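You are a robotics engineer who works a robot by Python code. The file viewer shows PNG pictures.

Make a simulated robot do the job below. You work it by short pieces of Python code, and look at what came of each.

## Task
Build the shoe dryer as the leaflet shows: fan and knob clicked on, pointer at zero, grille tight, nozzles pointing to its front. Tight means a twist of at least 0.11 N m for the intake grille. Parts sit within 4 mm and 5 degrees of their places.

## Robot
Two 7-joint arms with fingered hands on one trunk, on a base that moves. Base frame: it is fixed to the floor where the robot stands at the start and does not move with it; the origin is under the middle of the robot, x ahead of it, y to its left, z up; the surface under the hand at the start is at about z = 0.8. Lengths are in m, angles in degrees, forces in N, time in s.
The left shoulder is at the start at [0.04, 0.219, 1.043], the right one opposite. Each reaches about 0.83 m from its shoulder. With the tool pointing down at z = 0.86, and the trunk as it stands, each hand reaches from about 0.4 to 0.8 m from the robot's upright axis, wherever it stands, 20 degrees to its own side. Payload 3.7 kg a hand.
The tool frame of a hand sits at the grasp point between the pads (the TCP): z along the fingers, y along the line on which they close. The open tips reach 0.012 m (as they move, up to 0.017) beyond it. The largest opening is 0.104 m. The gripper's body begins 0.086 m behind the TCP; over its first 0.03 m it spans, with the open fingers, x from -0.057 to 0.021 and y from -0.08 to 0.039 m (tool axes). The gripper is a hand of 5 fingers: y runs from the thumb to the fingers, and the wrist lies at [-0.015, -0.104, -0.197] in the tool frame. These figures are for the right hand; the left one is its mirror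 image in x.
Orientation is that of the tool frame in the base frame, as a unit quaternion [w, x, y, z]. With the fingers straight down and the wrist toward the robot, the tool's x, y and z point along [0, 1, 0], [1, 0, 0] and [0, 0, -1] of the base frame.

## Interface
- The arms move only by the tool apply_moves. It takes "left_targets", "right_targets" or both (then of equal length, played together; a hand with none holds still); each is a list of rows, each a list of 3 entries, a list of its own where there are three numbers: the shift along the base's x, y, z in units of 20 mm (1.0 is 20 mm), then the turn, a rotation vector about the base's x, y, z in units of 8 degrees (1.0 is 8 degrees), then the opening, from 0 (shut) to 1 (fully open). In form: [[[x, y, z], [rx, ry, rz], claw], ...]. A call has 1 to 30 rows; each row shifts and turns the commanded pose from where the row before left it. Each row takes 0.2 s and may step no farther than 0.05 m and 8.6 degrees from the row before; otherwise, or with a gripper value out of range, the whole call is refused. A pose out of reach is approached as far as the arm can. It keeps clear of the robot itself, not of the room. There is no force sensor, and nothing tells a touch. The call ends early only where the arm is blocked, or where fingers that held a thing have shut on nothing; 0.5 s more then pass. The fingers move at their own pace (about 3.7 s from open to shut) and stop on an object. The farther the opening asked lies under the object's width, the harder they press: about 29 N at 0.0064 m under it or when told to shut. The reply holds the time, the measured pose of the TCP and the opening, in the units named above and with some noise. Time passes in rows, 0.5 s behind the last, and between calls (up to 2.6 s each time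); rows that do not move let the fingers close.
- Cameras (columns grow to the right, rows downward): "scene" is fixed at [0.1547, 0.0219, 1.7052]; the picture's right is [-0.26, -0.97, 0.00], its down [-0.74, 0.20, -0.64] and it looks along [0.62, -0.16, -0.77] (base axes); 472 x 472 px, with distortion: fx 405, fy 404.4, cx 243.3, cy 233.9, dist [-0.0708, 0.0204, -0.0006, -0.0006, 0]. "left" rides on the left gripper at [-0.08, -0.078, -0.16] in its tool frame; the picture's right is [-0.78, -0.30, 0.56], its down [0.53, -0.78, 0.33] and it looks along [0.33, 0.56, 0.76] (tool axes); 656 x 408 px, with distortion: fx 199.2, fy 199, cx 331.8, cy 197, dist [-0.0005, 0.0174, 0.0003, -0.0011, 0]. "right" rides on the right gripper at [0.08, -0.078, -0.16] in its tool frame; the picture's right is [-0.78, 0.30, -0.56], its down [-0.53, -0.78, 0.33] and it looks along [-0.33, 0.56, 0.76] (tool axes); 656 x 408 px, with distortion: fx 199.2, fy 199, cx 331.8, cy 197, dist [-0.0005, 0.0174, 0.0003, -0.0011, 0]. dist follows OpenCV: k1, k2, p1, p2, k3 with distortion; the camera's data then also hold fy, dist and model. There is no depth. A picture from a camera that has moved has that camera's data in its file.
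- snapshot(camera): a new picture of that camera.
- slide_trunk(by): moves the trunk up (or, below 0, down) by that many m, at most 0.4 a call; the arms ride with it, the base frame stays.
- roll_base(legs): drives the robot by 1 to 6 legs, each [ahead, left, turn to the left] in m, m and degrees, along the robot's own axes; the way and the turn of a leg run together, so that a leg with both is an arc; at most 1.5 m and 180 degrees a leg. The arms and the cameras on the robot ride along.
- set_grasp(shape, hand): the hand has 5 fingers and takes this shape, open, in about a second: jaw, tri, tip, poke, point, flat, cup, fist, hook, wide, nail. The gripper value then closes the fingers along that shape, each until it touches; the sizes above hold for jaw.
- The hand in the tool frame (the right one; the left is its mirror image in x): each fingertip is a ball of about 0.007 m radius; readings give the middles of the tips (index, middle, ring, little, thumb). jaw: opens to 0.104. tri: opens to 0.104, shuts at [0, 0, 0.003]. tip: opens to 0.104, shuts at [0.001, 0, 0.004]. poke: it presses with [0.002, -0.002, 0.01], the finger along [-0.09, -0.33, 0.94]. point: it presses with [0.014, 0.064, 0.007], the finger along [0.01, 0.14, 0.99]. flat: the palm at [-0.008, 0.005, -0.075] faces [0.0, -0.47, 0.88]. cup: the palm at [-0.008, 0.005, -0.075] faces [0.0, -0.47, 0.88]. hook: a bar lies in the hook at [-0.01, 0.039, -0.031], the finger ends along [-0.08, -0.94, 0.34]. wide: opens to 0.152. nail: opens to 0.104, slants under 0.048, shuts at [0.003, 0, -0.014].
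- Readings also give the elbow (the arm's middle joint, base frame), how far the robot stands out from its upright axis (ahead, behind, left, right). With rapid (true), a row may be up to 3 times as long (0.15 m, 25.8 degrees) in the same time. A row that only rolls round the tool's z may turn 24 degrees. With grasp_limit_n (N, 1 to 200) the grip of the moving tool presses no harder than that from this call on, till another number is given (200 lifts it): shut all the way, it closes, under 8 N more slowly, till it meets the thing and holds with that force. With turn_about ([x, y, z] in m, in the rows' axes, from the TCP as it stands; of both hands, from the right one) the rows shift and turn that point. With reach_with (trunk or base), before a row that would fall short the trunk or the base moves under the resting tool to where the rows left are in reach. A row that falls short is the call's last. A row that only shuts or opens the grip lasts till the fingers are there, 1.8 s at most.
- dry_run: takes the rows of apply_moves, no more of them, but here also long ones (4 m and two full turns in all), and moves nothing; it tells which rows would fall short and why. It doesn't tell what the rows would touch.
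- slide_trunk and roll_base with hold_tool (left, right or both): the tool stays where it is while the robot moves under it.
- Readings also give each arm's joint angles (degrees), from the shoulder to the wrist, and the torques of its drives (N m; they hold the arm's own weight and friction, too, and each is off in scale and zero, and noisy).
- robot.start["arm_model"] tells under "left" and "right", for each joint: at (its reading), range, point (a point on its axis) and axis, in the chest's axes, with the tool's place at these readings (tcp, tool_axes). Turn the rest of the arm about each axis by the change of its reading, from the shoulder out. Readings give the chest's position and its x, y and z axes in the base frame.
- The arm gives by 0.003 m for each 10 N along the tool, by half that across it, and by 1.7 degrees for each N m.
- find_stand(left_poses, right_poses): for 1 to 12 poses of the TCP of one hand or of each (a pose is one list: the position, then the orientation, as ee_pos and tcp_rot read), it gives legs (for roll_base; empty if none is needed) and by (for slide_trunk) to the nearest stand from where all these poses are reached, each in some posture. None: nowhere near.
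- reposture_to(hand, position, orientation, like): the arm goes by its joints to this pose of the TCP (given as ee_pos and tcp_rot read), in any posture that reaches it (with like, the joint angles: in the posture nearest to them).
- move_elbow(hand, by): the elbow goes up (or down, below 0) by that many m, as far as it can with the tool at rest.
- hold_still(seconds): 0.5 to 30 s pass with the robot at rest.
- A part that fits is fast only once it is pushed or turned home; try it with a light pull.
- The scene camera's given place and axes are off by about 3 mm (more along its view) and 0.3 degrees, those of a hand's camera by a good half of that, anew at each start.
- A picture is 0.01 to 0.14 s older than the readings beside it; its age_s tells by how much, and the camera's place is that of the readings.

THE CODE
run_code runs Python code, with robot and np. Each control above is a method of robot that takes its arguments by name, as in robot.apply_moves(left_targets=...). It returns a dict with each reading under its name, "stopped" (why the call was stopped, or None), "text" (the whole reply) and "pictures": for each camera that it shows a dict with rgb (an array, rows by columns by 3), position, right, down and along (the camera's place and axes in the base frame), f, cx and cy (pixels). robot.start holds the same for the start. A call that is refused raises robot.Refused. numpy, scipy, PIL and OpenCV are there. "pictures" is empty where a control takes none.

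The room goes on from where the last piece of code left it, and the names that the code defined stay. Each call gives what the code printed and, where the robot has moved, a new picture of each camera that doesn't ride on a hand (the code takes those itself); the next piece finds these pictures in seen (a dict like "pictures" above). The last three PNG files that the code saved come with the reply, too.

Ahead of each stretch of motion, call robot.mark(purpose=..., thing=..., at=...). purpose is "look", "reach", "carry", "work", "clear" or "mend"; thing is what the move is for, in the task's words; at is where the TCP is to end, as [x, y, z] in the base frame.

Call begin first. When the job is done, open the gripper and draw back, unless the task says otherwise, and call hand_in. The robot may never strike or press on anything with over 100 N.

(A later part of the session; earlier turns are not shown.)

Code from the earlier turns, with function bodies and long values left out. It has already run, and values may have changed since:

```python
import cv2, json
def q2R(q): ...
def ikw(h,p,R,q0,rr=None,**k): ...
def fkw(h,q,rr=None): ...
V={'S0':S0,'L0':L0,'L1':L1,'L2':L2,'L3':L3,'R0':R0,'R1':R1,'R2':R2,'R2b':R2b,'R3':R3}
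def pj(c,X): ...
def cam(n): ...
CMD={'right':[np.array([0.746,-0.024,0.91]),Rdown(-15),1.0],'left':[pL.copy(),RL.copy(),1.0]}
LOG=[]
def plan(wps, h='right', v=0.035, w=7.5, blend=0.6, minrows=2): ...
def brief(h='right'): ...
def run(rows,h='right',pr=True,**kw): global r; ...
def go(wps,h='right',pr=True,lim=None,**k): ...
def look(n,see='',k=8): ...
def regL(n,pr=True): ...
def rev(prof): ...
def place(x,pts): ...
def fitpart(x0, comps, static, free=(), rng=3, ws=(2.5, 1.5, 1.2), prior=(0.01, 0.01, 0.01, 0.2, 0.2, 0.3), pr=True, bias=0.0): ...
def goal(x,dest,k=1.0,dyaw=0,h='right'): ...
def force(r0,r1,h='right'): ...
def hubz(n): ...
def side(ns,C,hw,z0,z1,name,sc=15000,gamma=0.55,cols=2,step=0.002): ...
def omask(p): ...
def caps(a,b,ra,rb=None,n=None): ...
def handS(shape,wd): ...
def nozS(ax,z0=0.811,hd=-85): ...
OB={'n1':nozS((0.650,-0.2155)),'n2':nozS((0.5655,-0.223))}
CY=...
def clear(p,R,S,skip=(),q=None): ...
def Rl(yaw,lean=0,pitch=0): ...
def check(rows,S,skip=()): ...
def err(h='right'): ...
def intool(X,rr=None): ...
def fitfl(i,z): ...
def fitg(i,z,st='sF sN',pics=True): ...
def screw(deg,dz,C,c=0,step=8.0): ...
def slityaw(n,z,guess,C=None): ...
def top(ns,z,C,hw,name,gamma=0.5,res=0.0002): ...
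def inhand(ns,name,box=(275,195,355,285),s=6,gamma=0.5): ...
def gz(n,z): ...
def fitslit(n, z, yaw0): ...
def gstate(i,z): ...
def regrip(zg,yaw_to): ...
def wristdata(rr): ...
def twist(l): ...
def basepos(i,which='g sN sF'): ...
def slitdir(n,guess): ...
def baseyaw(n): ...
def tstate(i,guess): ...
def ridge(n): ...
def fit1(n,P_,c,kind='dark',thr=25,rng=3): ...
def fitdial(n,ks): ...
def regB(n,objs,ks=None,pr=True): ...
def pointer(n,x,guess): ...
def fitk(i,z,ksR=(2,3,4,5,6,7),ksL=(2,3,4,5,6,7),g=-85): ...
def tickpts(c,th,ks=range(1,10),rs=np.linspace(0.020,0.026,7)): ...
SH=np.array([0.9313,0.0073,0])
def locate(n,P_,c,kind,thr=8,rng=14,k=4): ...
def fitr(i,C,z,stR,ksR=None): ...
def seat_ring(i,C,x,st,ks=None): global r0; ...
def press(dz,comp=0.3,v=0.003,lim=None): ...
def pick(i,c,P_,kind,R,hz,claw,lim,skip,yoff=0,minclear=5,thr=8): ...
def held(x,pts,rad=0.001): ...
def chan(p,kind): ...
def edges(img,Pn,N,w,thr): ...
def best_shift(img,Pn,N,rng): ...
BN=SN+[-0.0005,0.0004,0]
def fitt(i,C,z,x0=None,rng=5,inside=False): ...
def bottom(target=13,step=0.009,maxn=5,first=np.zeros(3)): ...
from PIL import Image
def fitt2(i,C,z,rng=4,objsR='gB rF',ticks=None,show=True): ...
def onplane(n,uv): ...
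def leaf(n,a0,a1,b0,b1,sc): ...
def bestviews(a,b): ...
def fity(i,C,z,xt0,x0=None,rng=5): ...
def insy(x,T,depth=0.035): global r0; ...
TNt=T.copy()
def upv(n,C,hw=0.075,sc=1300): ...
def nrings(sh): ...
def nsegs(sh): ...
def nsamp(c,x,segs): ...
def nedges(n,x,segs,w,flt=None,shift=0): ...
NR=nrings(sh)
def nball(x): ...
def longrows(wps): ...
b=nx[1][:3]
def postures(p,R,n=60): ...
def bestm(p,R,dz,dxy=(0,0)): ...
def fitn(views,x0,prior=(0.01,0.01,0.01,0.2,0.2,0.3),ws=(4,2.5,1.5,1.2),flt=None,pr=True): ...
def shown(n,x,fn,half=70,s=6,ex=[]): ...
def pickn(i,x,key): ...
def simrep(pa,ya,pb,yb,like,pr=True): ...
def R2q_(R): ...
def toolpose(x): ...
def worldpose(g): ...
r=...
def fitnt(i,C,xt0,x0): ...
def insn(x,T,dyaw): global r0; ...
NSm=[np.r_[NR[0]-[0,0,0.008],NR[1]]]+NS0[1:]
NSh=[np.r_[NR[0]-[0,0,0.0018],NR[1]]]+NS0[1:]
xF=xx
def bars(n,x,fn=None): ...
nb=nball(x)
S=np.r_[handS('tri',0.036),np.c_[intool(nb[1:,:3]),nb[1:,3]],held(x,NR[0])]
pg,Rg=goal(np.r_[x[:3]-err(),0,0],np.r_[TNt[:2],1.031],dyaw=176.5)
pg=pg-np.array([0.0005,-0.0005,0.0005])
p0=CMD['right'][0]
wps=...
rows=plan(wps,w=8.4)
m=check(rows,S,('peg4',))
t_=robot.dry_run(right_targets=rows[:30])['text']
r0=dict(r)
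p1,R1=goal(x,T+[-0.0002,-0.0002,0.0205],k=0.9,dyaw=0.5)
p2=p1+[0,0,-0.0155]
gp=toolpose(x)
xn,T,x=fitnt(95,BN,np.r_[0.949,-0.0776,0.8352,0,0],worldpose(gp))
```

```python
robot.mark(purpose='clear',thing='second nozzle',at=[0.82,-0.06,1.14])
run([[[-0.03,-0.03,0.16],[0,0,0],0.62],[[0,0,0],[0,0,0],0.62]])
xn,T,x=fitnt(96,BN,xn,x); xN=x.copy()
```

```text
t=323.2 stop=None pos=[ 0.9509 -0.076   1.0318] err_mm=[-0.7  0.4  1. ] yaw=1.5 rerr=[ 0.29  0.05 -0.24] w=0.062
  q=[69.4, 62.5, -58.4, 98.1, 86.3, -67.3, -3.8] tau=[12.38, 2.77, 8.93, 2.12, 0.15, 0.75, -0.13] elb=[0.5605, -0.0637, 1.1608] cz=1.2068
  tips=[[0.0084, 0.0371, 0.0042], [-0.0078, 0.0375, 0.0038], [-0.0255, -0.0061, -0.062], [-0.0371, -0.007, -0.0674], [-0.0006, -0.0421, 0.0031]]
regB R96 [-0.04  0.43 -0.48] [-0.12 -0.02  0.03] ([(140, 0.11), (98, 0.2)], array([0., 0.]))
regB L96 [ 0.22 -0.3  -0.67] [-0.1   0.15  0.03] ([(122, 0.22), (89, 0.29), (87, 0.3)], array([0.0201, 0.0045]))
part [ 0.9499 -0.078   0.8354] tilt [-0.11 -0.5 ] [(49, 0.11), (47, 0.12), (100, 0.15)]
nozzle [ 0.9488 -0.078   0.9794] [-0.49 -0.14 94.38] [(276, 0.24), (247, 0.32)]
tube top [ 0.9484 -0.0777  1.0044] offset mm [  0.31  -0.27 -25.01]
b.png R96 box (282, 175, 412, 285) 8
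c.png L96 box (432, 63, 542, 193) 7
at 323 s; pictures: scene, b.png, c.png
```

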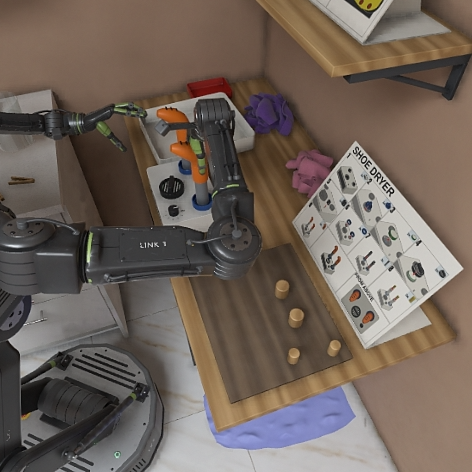

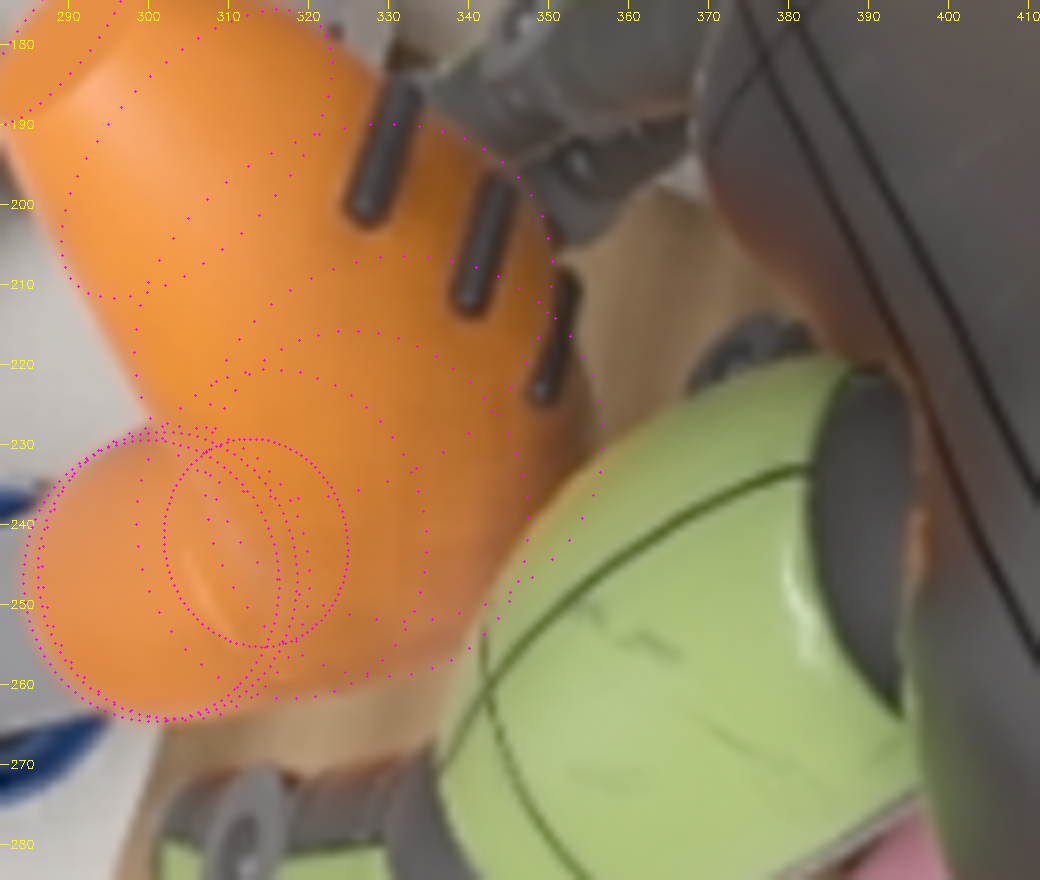

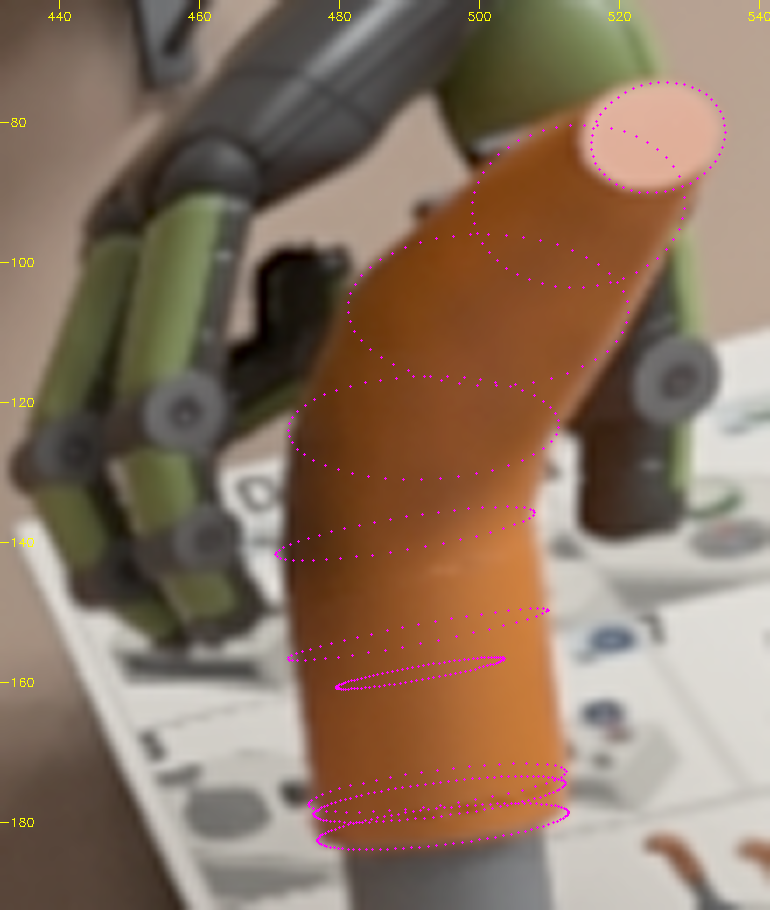

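```python
last=None
for l,_ in LOG:
    p=np.array(l['left_ee_pos'])
    if last is None or np.linalg.norm(p-last)>0.01: print(l['time_s'],p,l['left_elbow'],l['left_joint angles'],l['robot x, y, heading']); last=p
print(fkw('left',r['left_joint angles'])[2].round(3))
RL=q2R(r['left_tcp_rot']); pl=np.array(r['left_ee_pos'])
for d in([-0.03,0.07,0.06],[-0.05,0.08,0.08]):
    q,e=ikw('left',pl+d,RL,np.array(r['left_joint angles']),it=40); print(d,q.round(),e,fkw('left',q)[2][3:].round(3))
look('S96'); Image.fromarray(V['S96']['rgb'][40:260,0:260]).resize((1300,1100),Image.LANCZOS).save('a.png'); Image.fromarray(V['S0']['rgb'][40:260,0:260]).resize((1300,1100),Image.LANCZOS).save('b.png')
```

```text
26.1 [1.1975 0.0843 0.9837] [1.1399, 0.5691, 1.1157] [71.7, 28.9, -96.3, 67.7, 44.4, 24.4, 55.4] [0.6785, 0.4505, -34.5]
143.8 [1.1754 0.0777 0.9861] [1.1365, 0.5486, 1.1297] [75.7, 26.1, -103.6, 64.3, 41.3, 31.9, 62.3] [0.6785, 0.4505, -34.5]
[[0.799 0.551 1.207]
 [0.838 0.608 1.207]
 [0.93  0.596 1.186]
 [1.14  0.549 1.128]
 [1.182 0.471 1.09 ]
 [1.229 0.295 1.012]
 [1.223 0.24  1.012]]
[-0.03, 0.07, 0.06] [ 74.  43. -92.  91.  30.  19.  68.] 3.17203037837875e-05 [[1.147 0.643 1.14 ]
 [1.177 0.556 1.115]
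 [1.2   0.363 1.072]
 [1.193 0.308 1.072]]
[-0.05, 0.08, 0.08] [ 75.  46. -91.  98.  35.  14.  64.] 3.49351074278463e-05 [[1.146 0.659 1.148]
 [1.17  0.568 1.127]
 [1.18  0.373 1.092]
 [1.173 0.318 1.092]]
at 323 s; pictures: a.png, b.png
```

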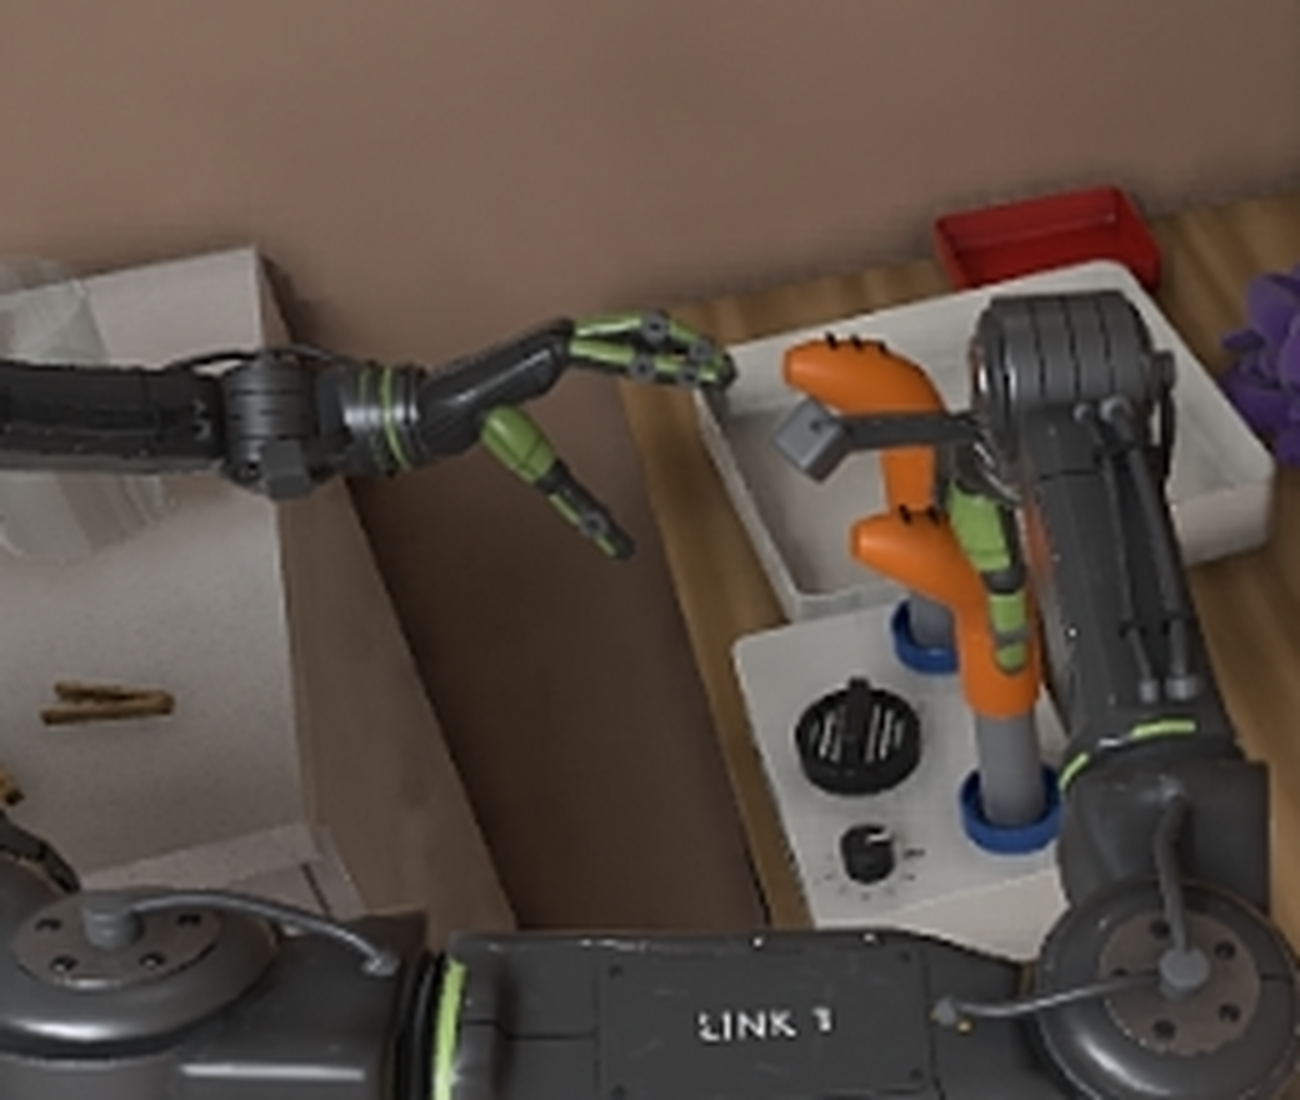

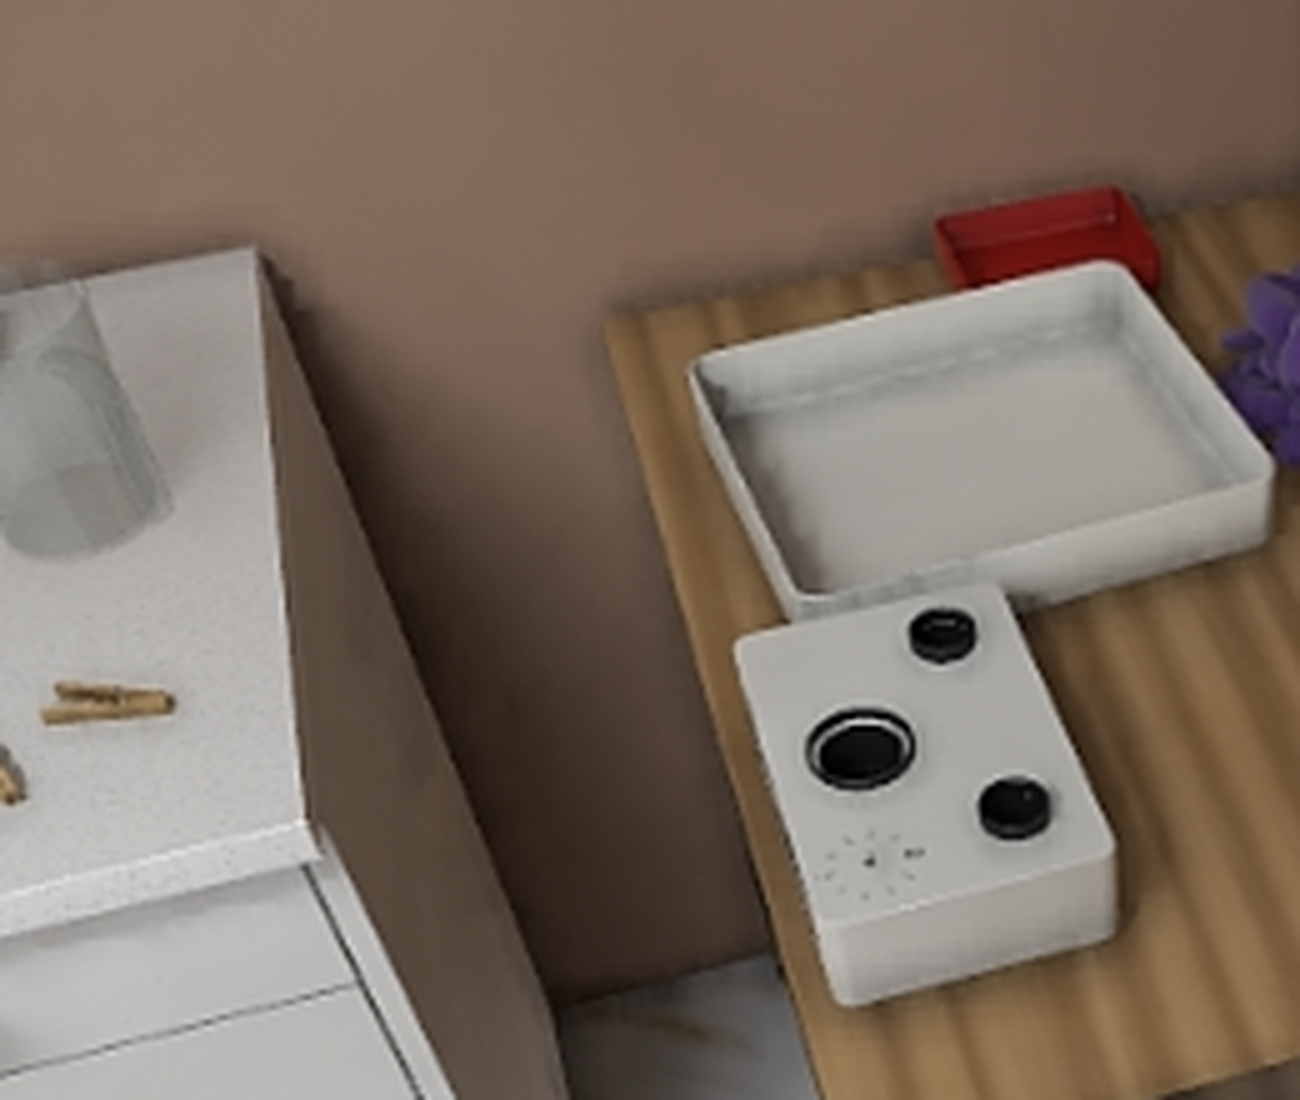

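```python
Xe=np.array([1.147,0.66,1.12]); ims=[];last=[]
for n in V:
    c=cam(n)
    if ((Xe-c[0])@c[1].T)[2]<0.1 or any(np.linalg.norm(c[0]-l)<0.05 for l in last): continue
    u=pj(c,Xe)[0]
    if -80<u[0]<736 and -80<u[1]<490:
        last.append(c[0]); im=np.ascontiguousarray(upv(n,Xe,0.45,420)); cv2.circle(im,(189,189),30,(255,0,255),1); cv2.putText(im,n,(2,14),0,0.5,(0,255,255),1); ims.append(im)
print(len(ims)); ims=ims[:8]
while len(ims)%4: ims.append(ims[0]*0)
if ims: Image.fromarray(np.vstack([np.hstack(ims[i:i+4]) for i in range(0,len(ims),4)])).save('a.png')
```

```text
2
at 323 s; pictures: a.png
```

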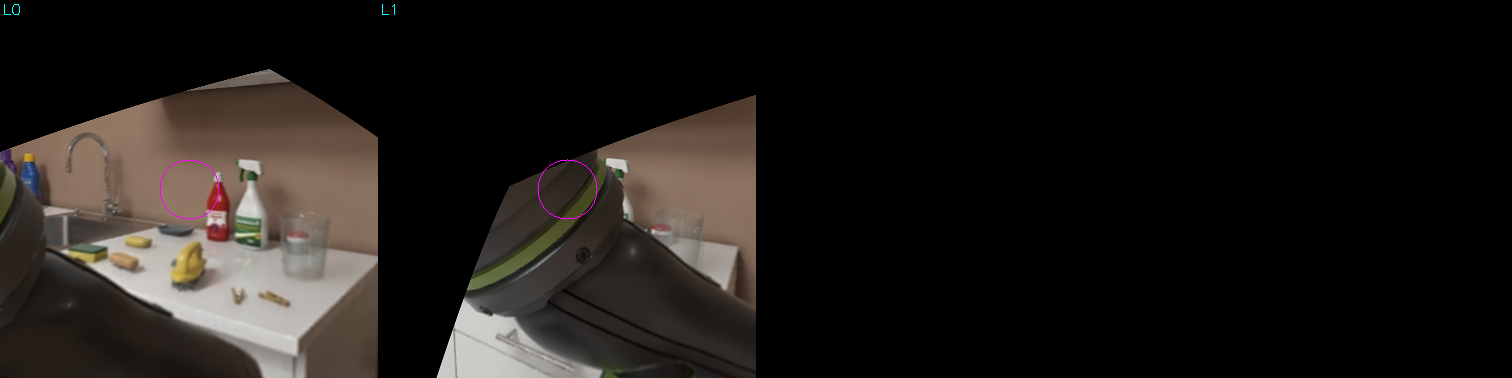

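```python
OB['NN']=nball(xN); CY.pop('YN')
p0=CMD['right'][0]
rowsR=plan([(p0+[0,0,0.09],None,0.62,0.022),([0.81,-0.085,1.13],Rl(-5),1.0,0.03)]); m=check(rowsR,handS('tri',0.064))
n=len(rowsR); s_=np.diff(0.5-0.5*np.cos(np.linspace(0,np.pi,n+1))); cl=float(min(1.0,CMD['left'][2])) if 'left' in CMD else 1.0
rowsL=[[(np.array([-0.025,0.065,0.06])*k/0.02).tolist(),[0,0,0],cl] for k in s_]
t_=robot.dry_run(right_targets=rowsR,left_targets=rowsL)['text']; print(t_[:80],cl,r['left_gripper_width'])
if t_.startswith('every') and m>=3:
    robot.mark(purpose='clear',thing='finished shoe dryer',at=[0.81,-0.085,1.13])
    r=robot.apply_moves(right_targets=rowsR,left_targets=rowsL); CMD['right']=[np.array([0.81,-0.085,1.13]),Rl(-5),1.0]; brief(); print(r['left_ee_pos'],r['left_elbow'])
    look('R97'); look('L97'); look('S97')
    regB('R97','gB rN',(3,4,5,6,7)); regB('L97','gB rF rN',None)
    xN=fitn(['R97','L97','S97'],xN,prior=(0.003,0.003,0.002,0.04,0.04,0.2)); xF=fitn(['R97','L97','S97'],xF,prior=(0.003,0.003,0.002,0.04,0.04,0.2))
    print(pointer('R97',np.r_[SH+[0,0,0.8785],0,0],-85))
    for n_,fn in(('R97','a.png'),('L97','b.png')): Image.fromarray(V[n_]['rgb']).resize((1640,1020),Image.LANCZOS).save(fn)
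    Image.fromarray(np.hstack([V['S0']['rgb'],V['S97']['rgb']])).resize((1888,944),Image.LANCZOS).save('c.png')
```

```text
clearance ('NN', 6) end ('NN', 89) rows 11 q [ 75.  87. -51. 112. 100. -76.  -3.] 0.0001
every row is in reach
left fingertips at the last pose, as now bent (base frame) 1.0 0.1037
t=325.9 stop=None pos=[ 0.8095 -0.0849  1.1309] err_mm=[-0.5  0.1  0.9] yaw=-4.8 rerr=[ 0.15 -0.17  0.22] w=0.0981
  q=[73.3, 86.6, -48.6, 111.9, 100.6, -76.1, -2.8] tau=[7.83, 2.28, 7.95, -0.35, 0.13, 0.64, -0.15] elb=[0.4379, -0.0331, 1.2117] cz=1.208
  tips=[[0.0086, 0.0573, 0.003], [-0.0073, 0.0582, 0.0039], [-0.0251, -0.0064, -0.0558], [-0.0364, -0.008, -0.0619], [0.0002, -0.0589, 0.0014]]
[1.1501, 0.1431, 1.0435] [1.1486, 0.6356, 1.1586]
regB R97 [ 0.13 -0.08  0.15] [-0.05  0.06  0.1 ] ([(101, 0.19), (78, 0.21)], array([ 0.0054, -0.0659]))
regB L97 [-0.24 -0.19  0.15] [-0.01 -0.06  0.01] ([(117, 0.19), (74, 0.25), (83, 0.21)], array([0., 0.]))
nozzle [ 0.9494 -0.0779  0.9795] [-0.37 -1.26 92.3 ] [(210, 0.19), (172, 0.3), (120, 0.2)]
nozzle [ 1.1038 -0.0628  0.9797] [ 0.2   0.2  96.74] [(191, 0.2), (203, 0.19), (96, 0.2)]
(np.float64(-89.46853271485871), np.float64(-84.55199601279068))
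at 326 s; pictures: scene, a.png, b.png, c.png
```

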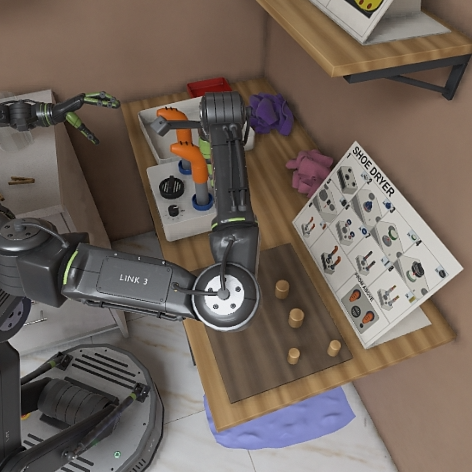

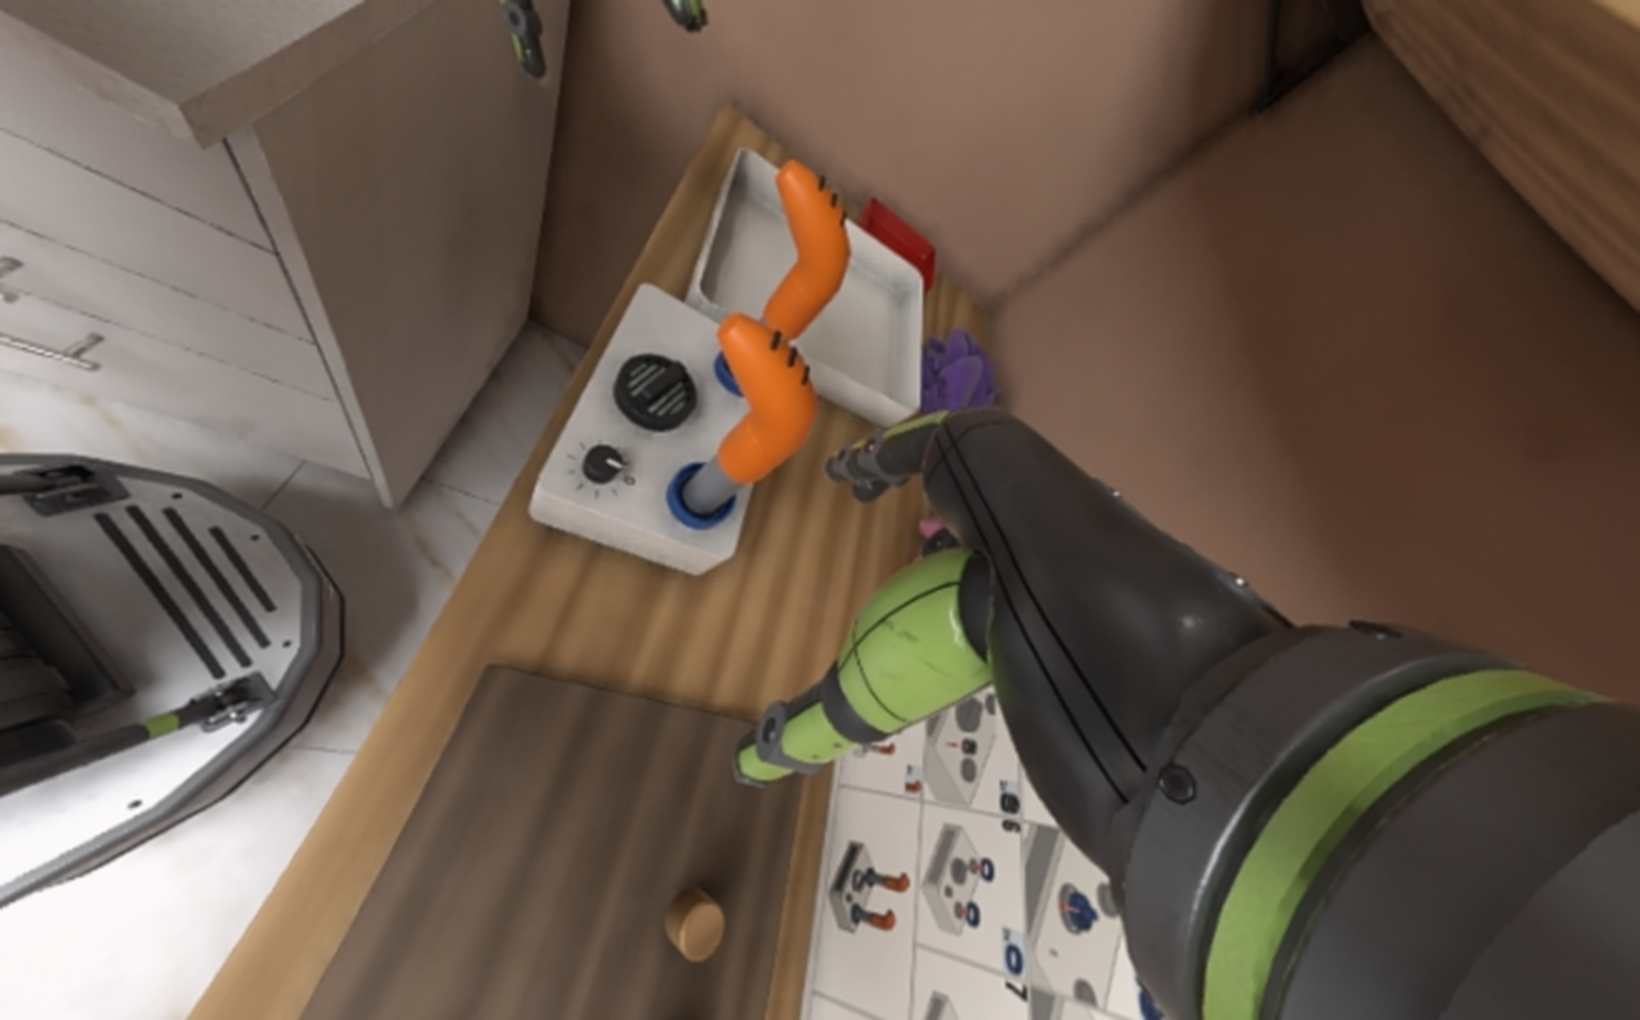

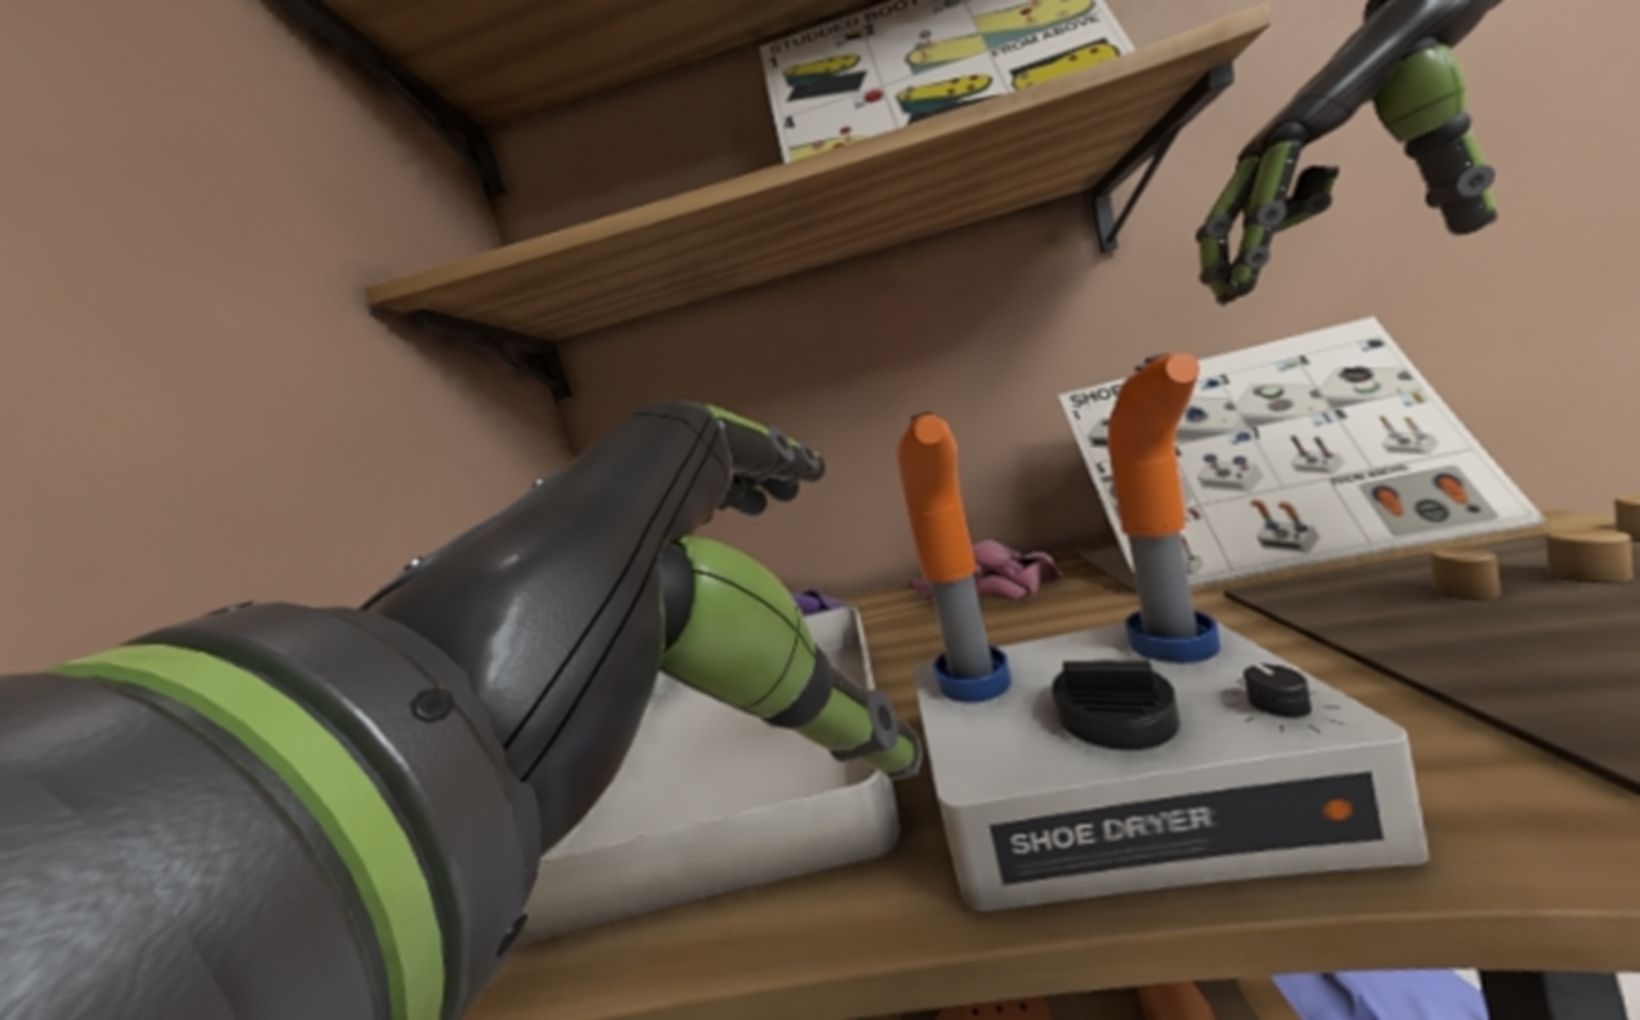

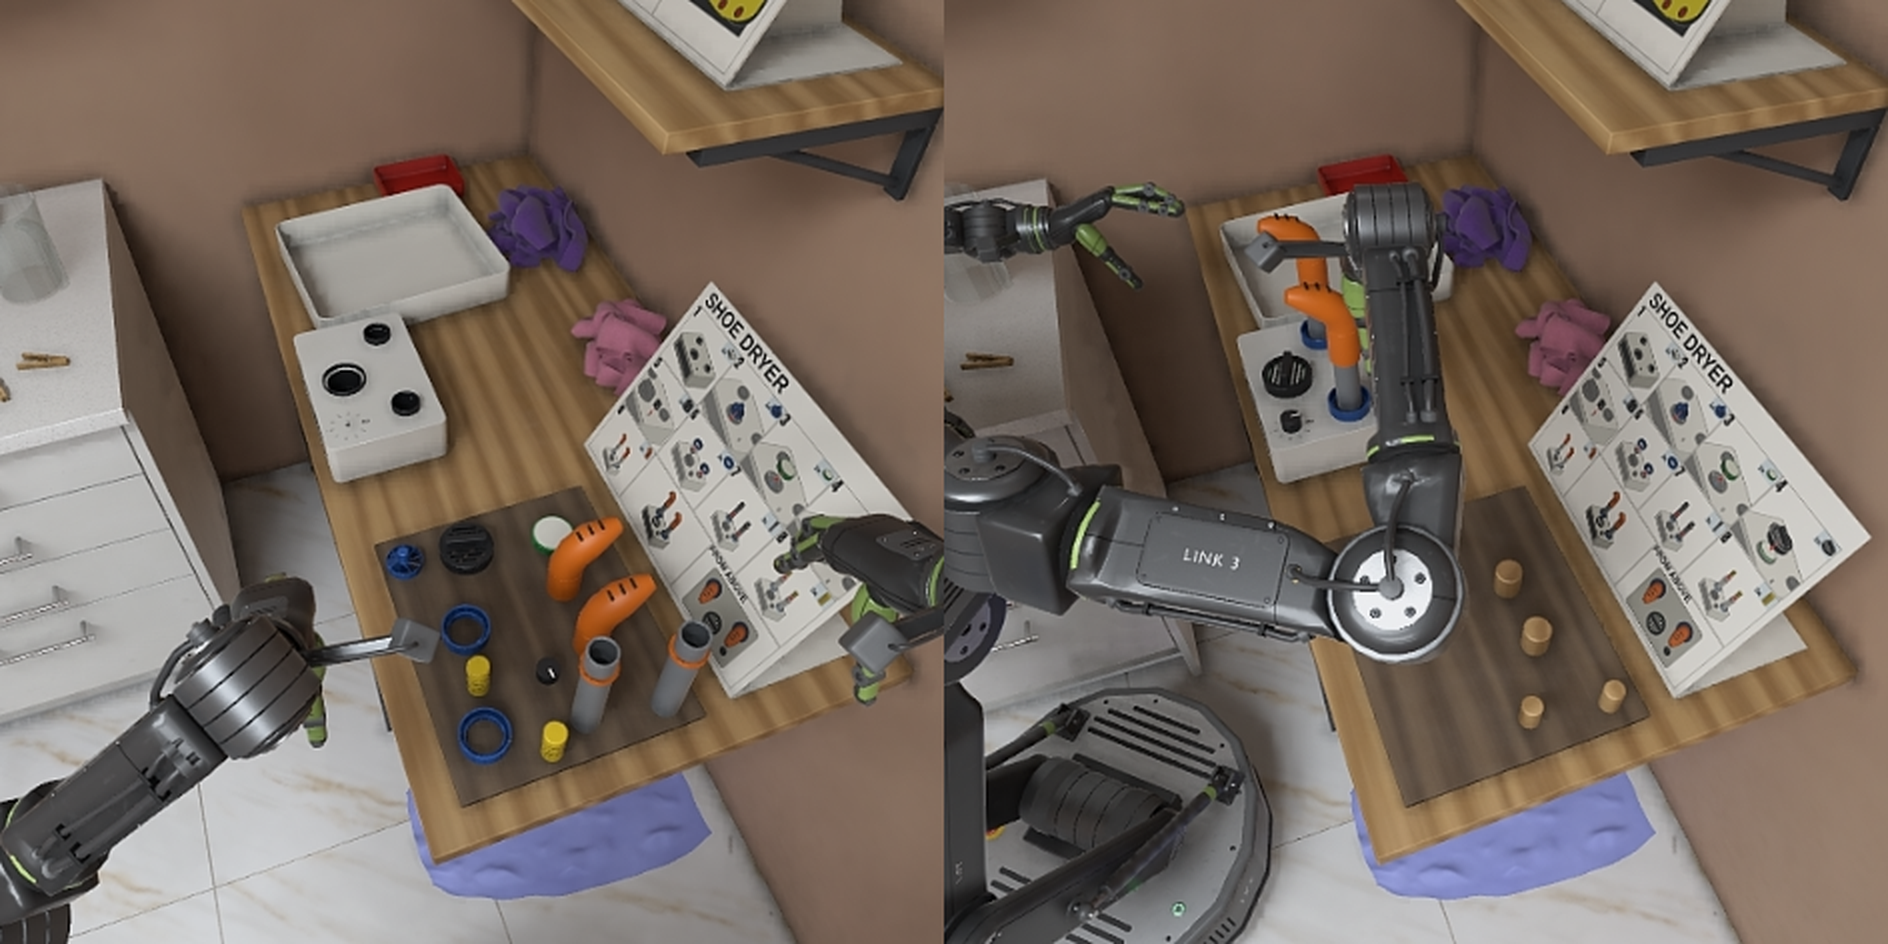

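```python
for n_ in ('R72','R81','R95','R96','R97'):
    regB(n_,'gB rN',(3,4,5,6,7),pr=False); print(n_,np.round(pointer(n_,np.r_[SH+[0,0,0.8785],0,0],-85),1))
top(['R96','R97'],0.8965,SH,0.035,'a.png',gamma=0.7,res=0.0001); top(['R96','R97'],0.8765,SH,0.035,'b.png',gamma=0.7,res=0.0001)
x0=np.r_[0.9488,-0.078,0.9794,np.radians([-0.49,-0.14,94.4])]
for vv in(['R97'],['L97'],['R97','L97']): fitn(vv,x0,prior=(0.002,0.002,0.001,0.003,0.003,0.2))
look('R98'); look('L98'); regB('R98','gB rN',(3,4,5,6,7),pr=False); regB('L98','gB rF rN',None,pr=False); xx=fitn(['R98','L98'],x0,prior=(0.002,0.002,0.001,0.03,0.03,0.2)); shown('R98',xx,'c.png',50,8)
```

```text
R72 [-83.3 -84.4]
R81 [-84.3 -84. ]
R95 [-84.5 -84.6]
R96 [-85.5 -84.2]
R97 [-89.5 -84.5]
nozzle [ 0.9491 -0.0781  0.9793] [-0.5  -0.16 93.75] [(213, 0.14)]
nozzle [ 0.9484 -0.0789  0.9791] [-0.49 -0.16 94.35] [(178, 0.3)]
nozzle [ 0.9489 -0.0781  0.9794] [-0.5  -0.18 94.16] [(214, 0.16), (177, 0.33)]
nozzle [ 0.9493 -0.078   0.9795] [-0.46 -1.07 92.54] [(211, 0.19), (174, 0.3)]
c.png R98 box (256, 113, 356, 213) 8
at 326 s; pictures: a.png, b.png, c.png
```

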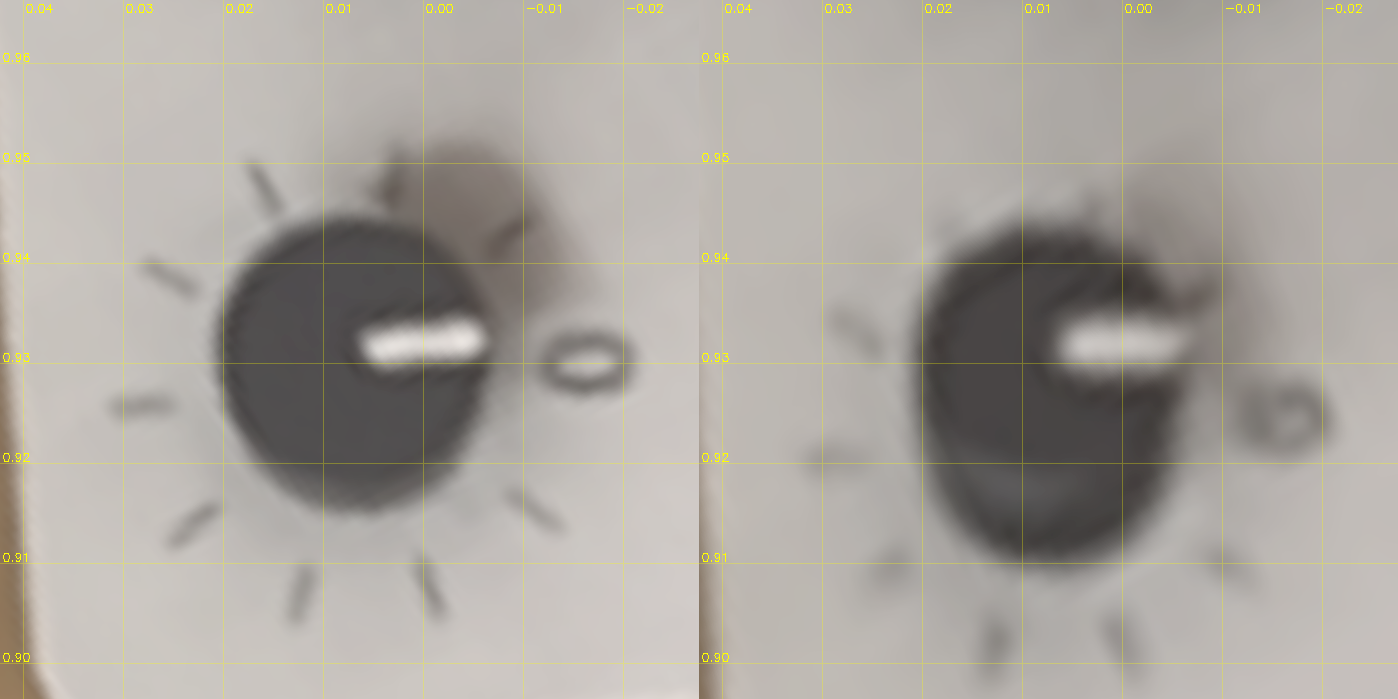

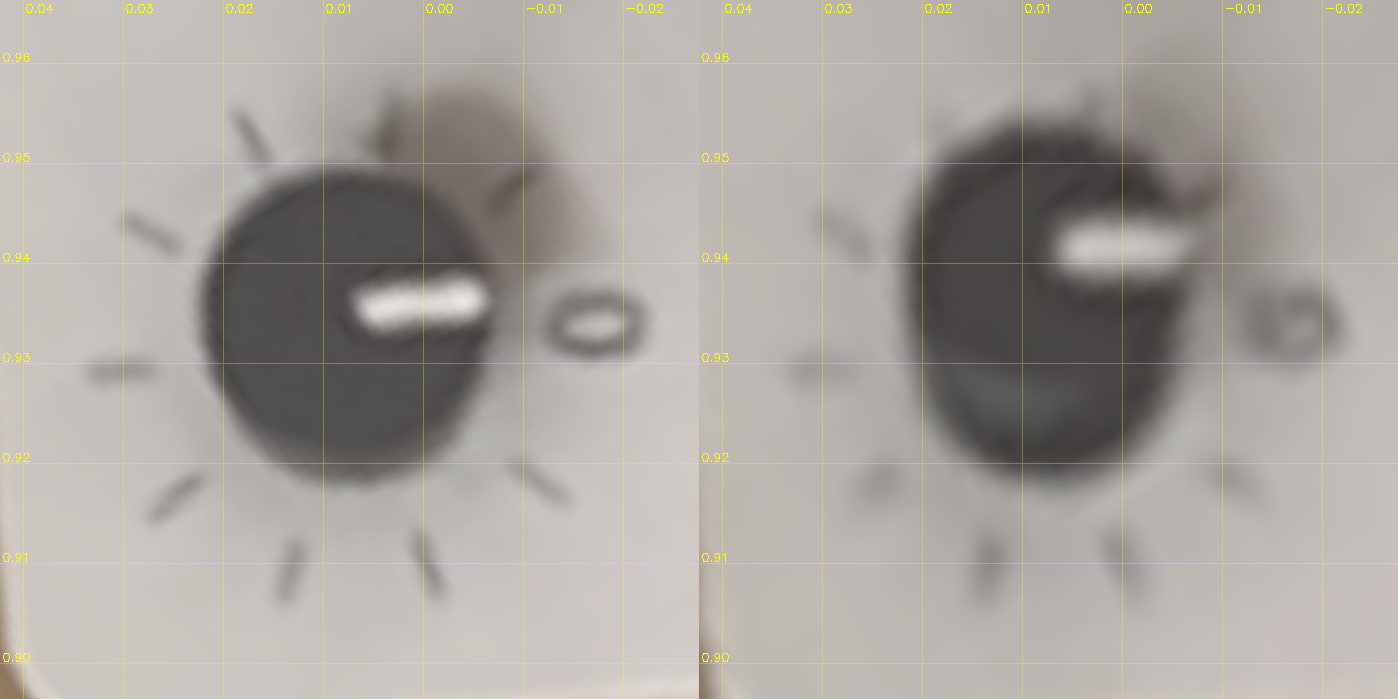

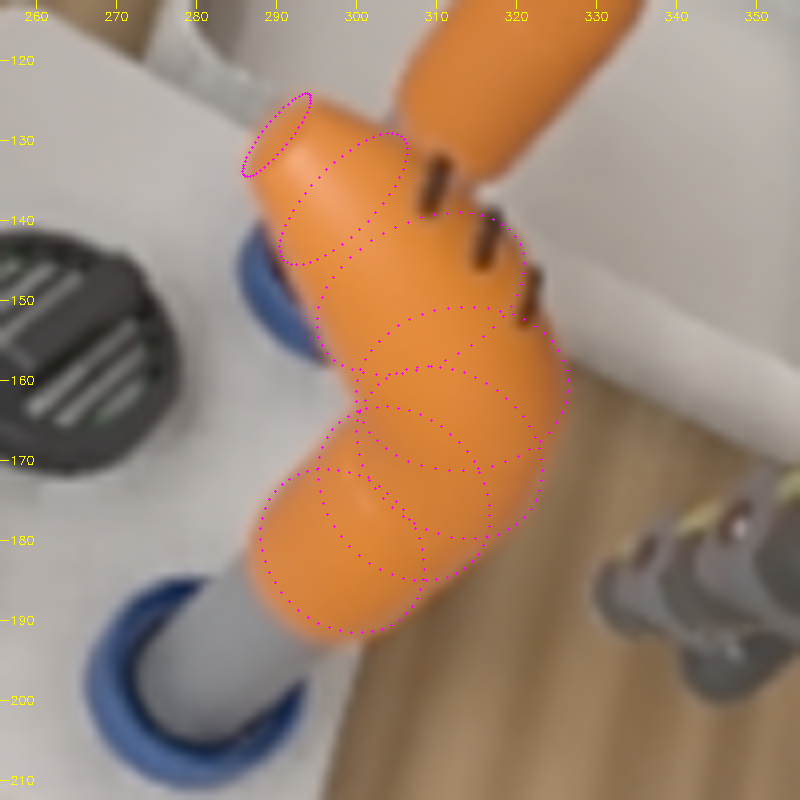

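Request:
hand_in()

```text
Handed in.
```

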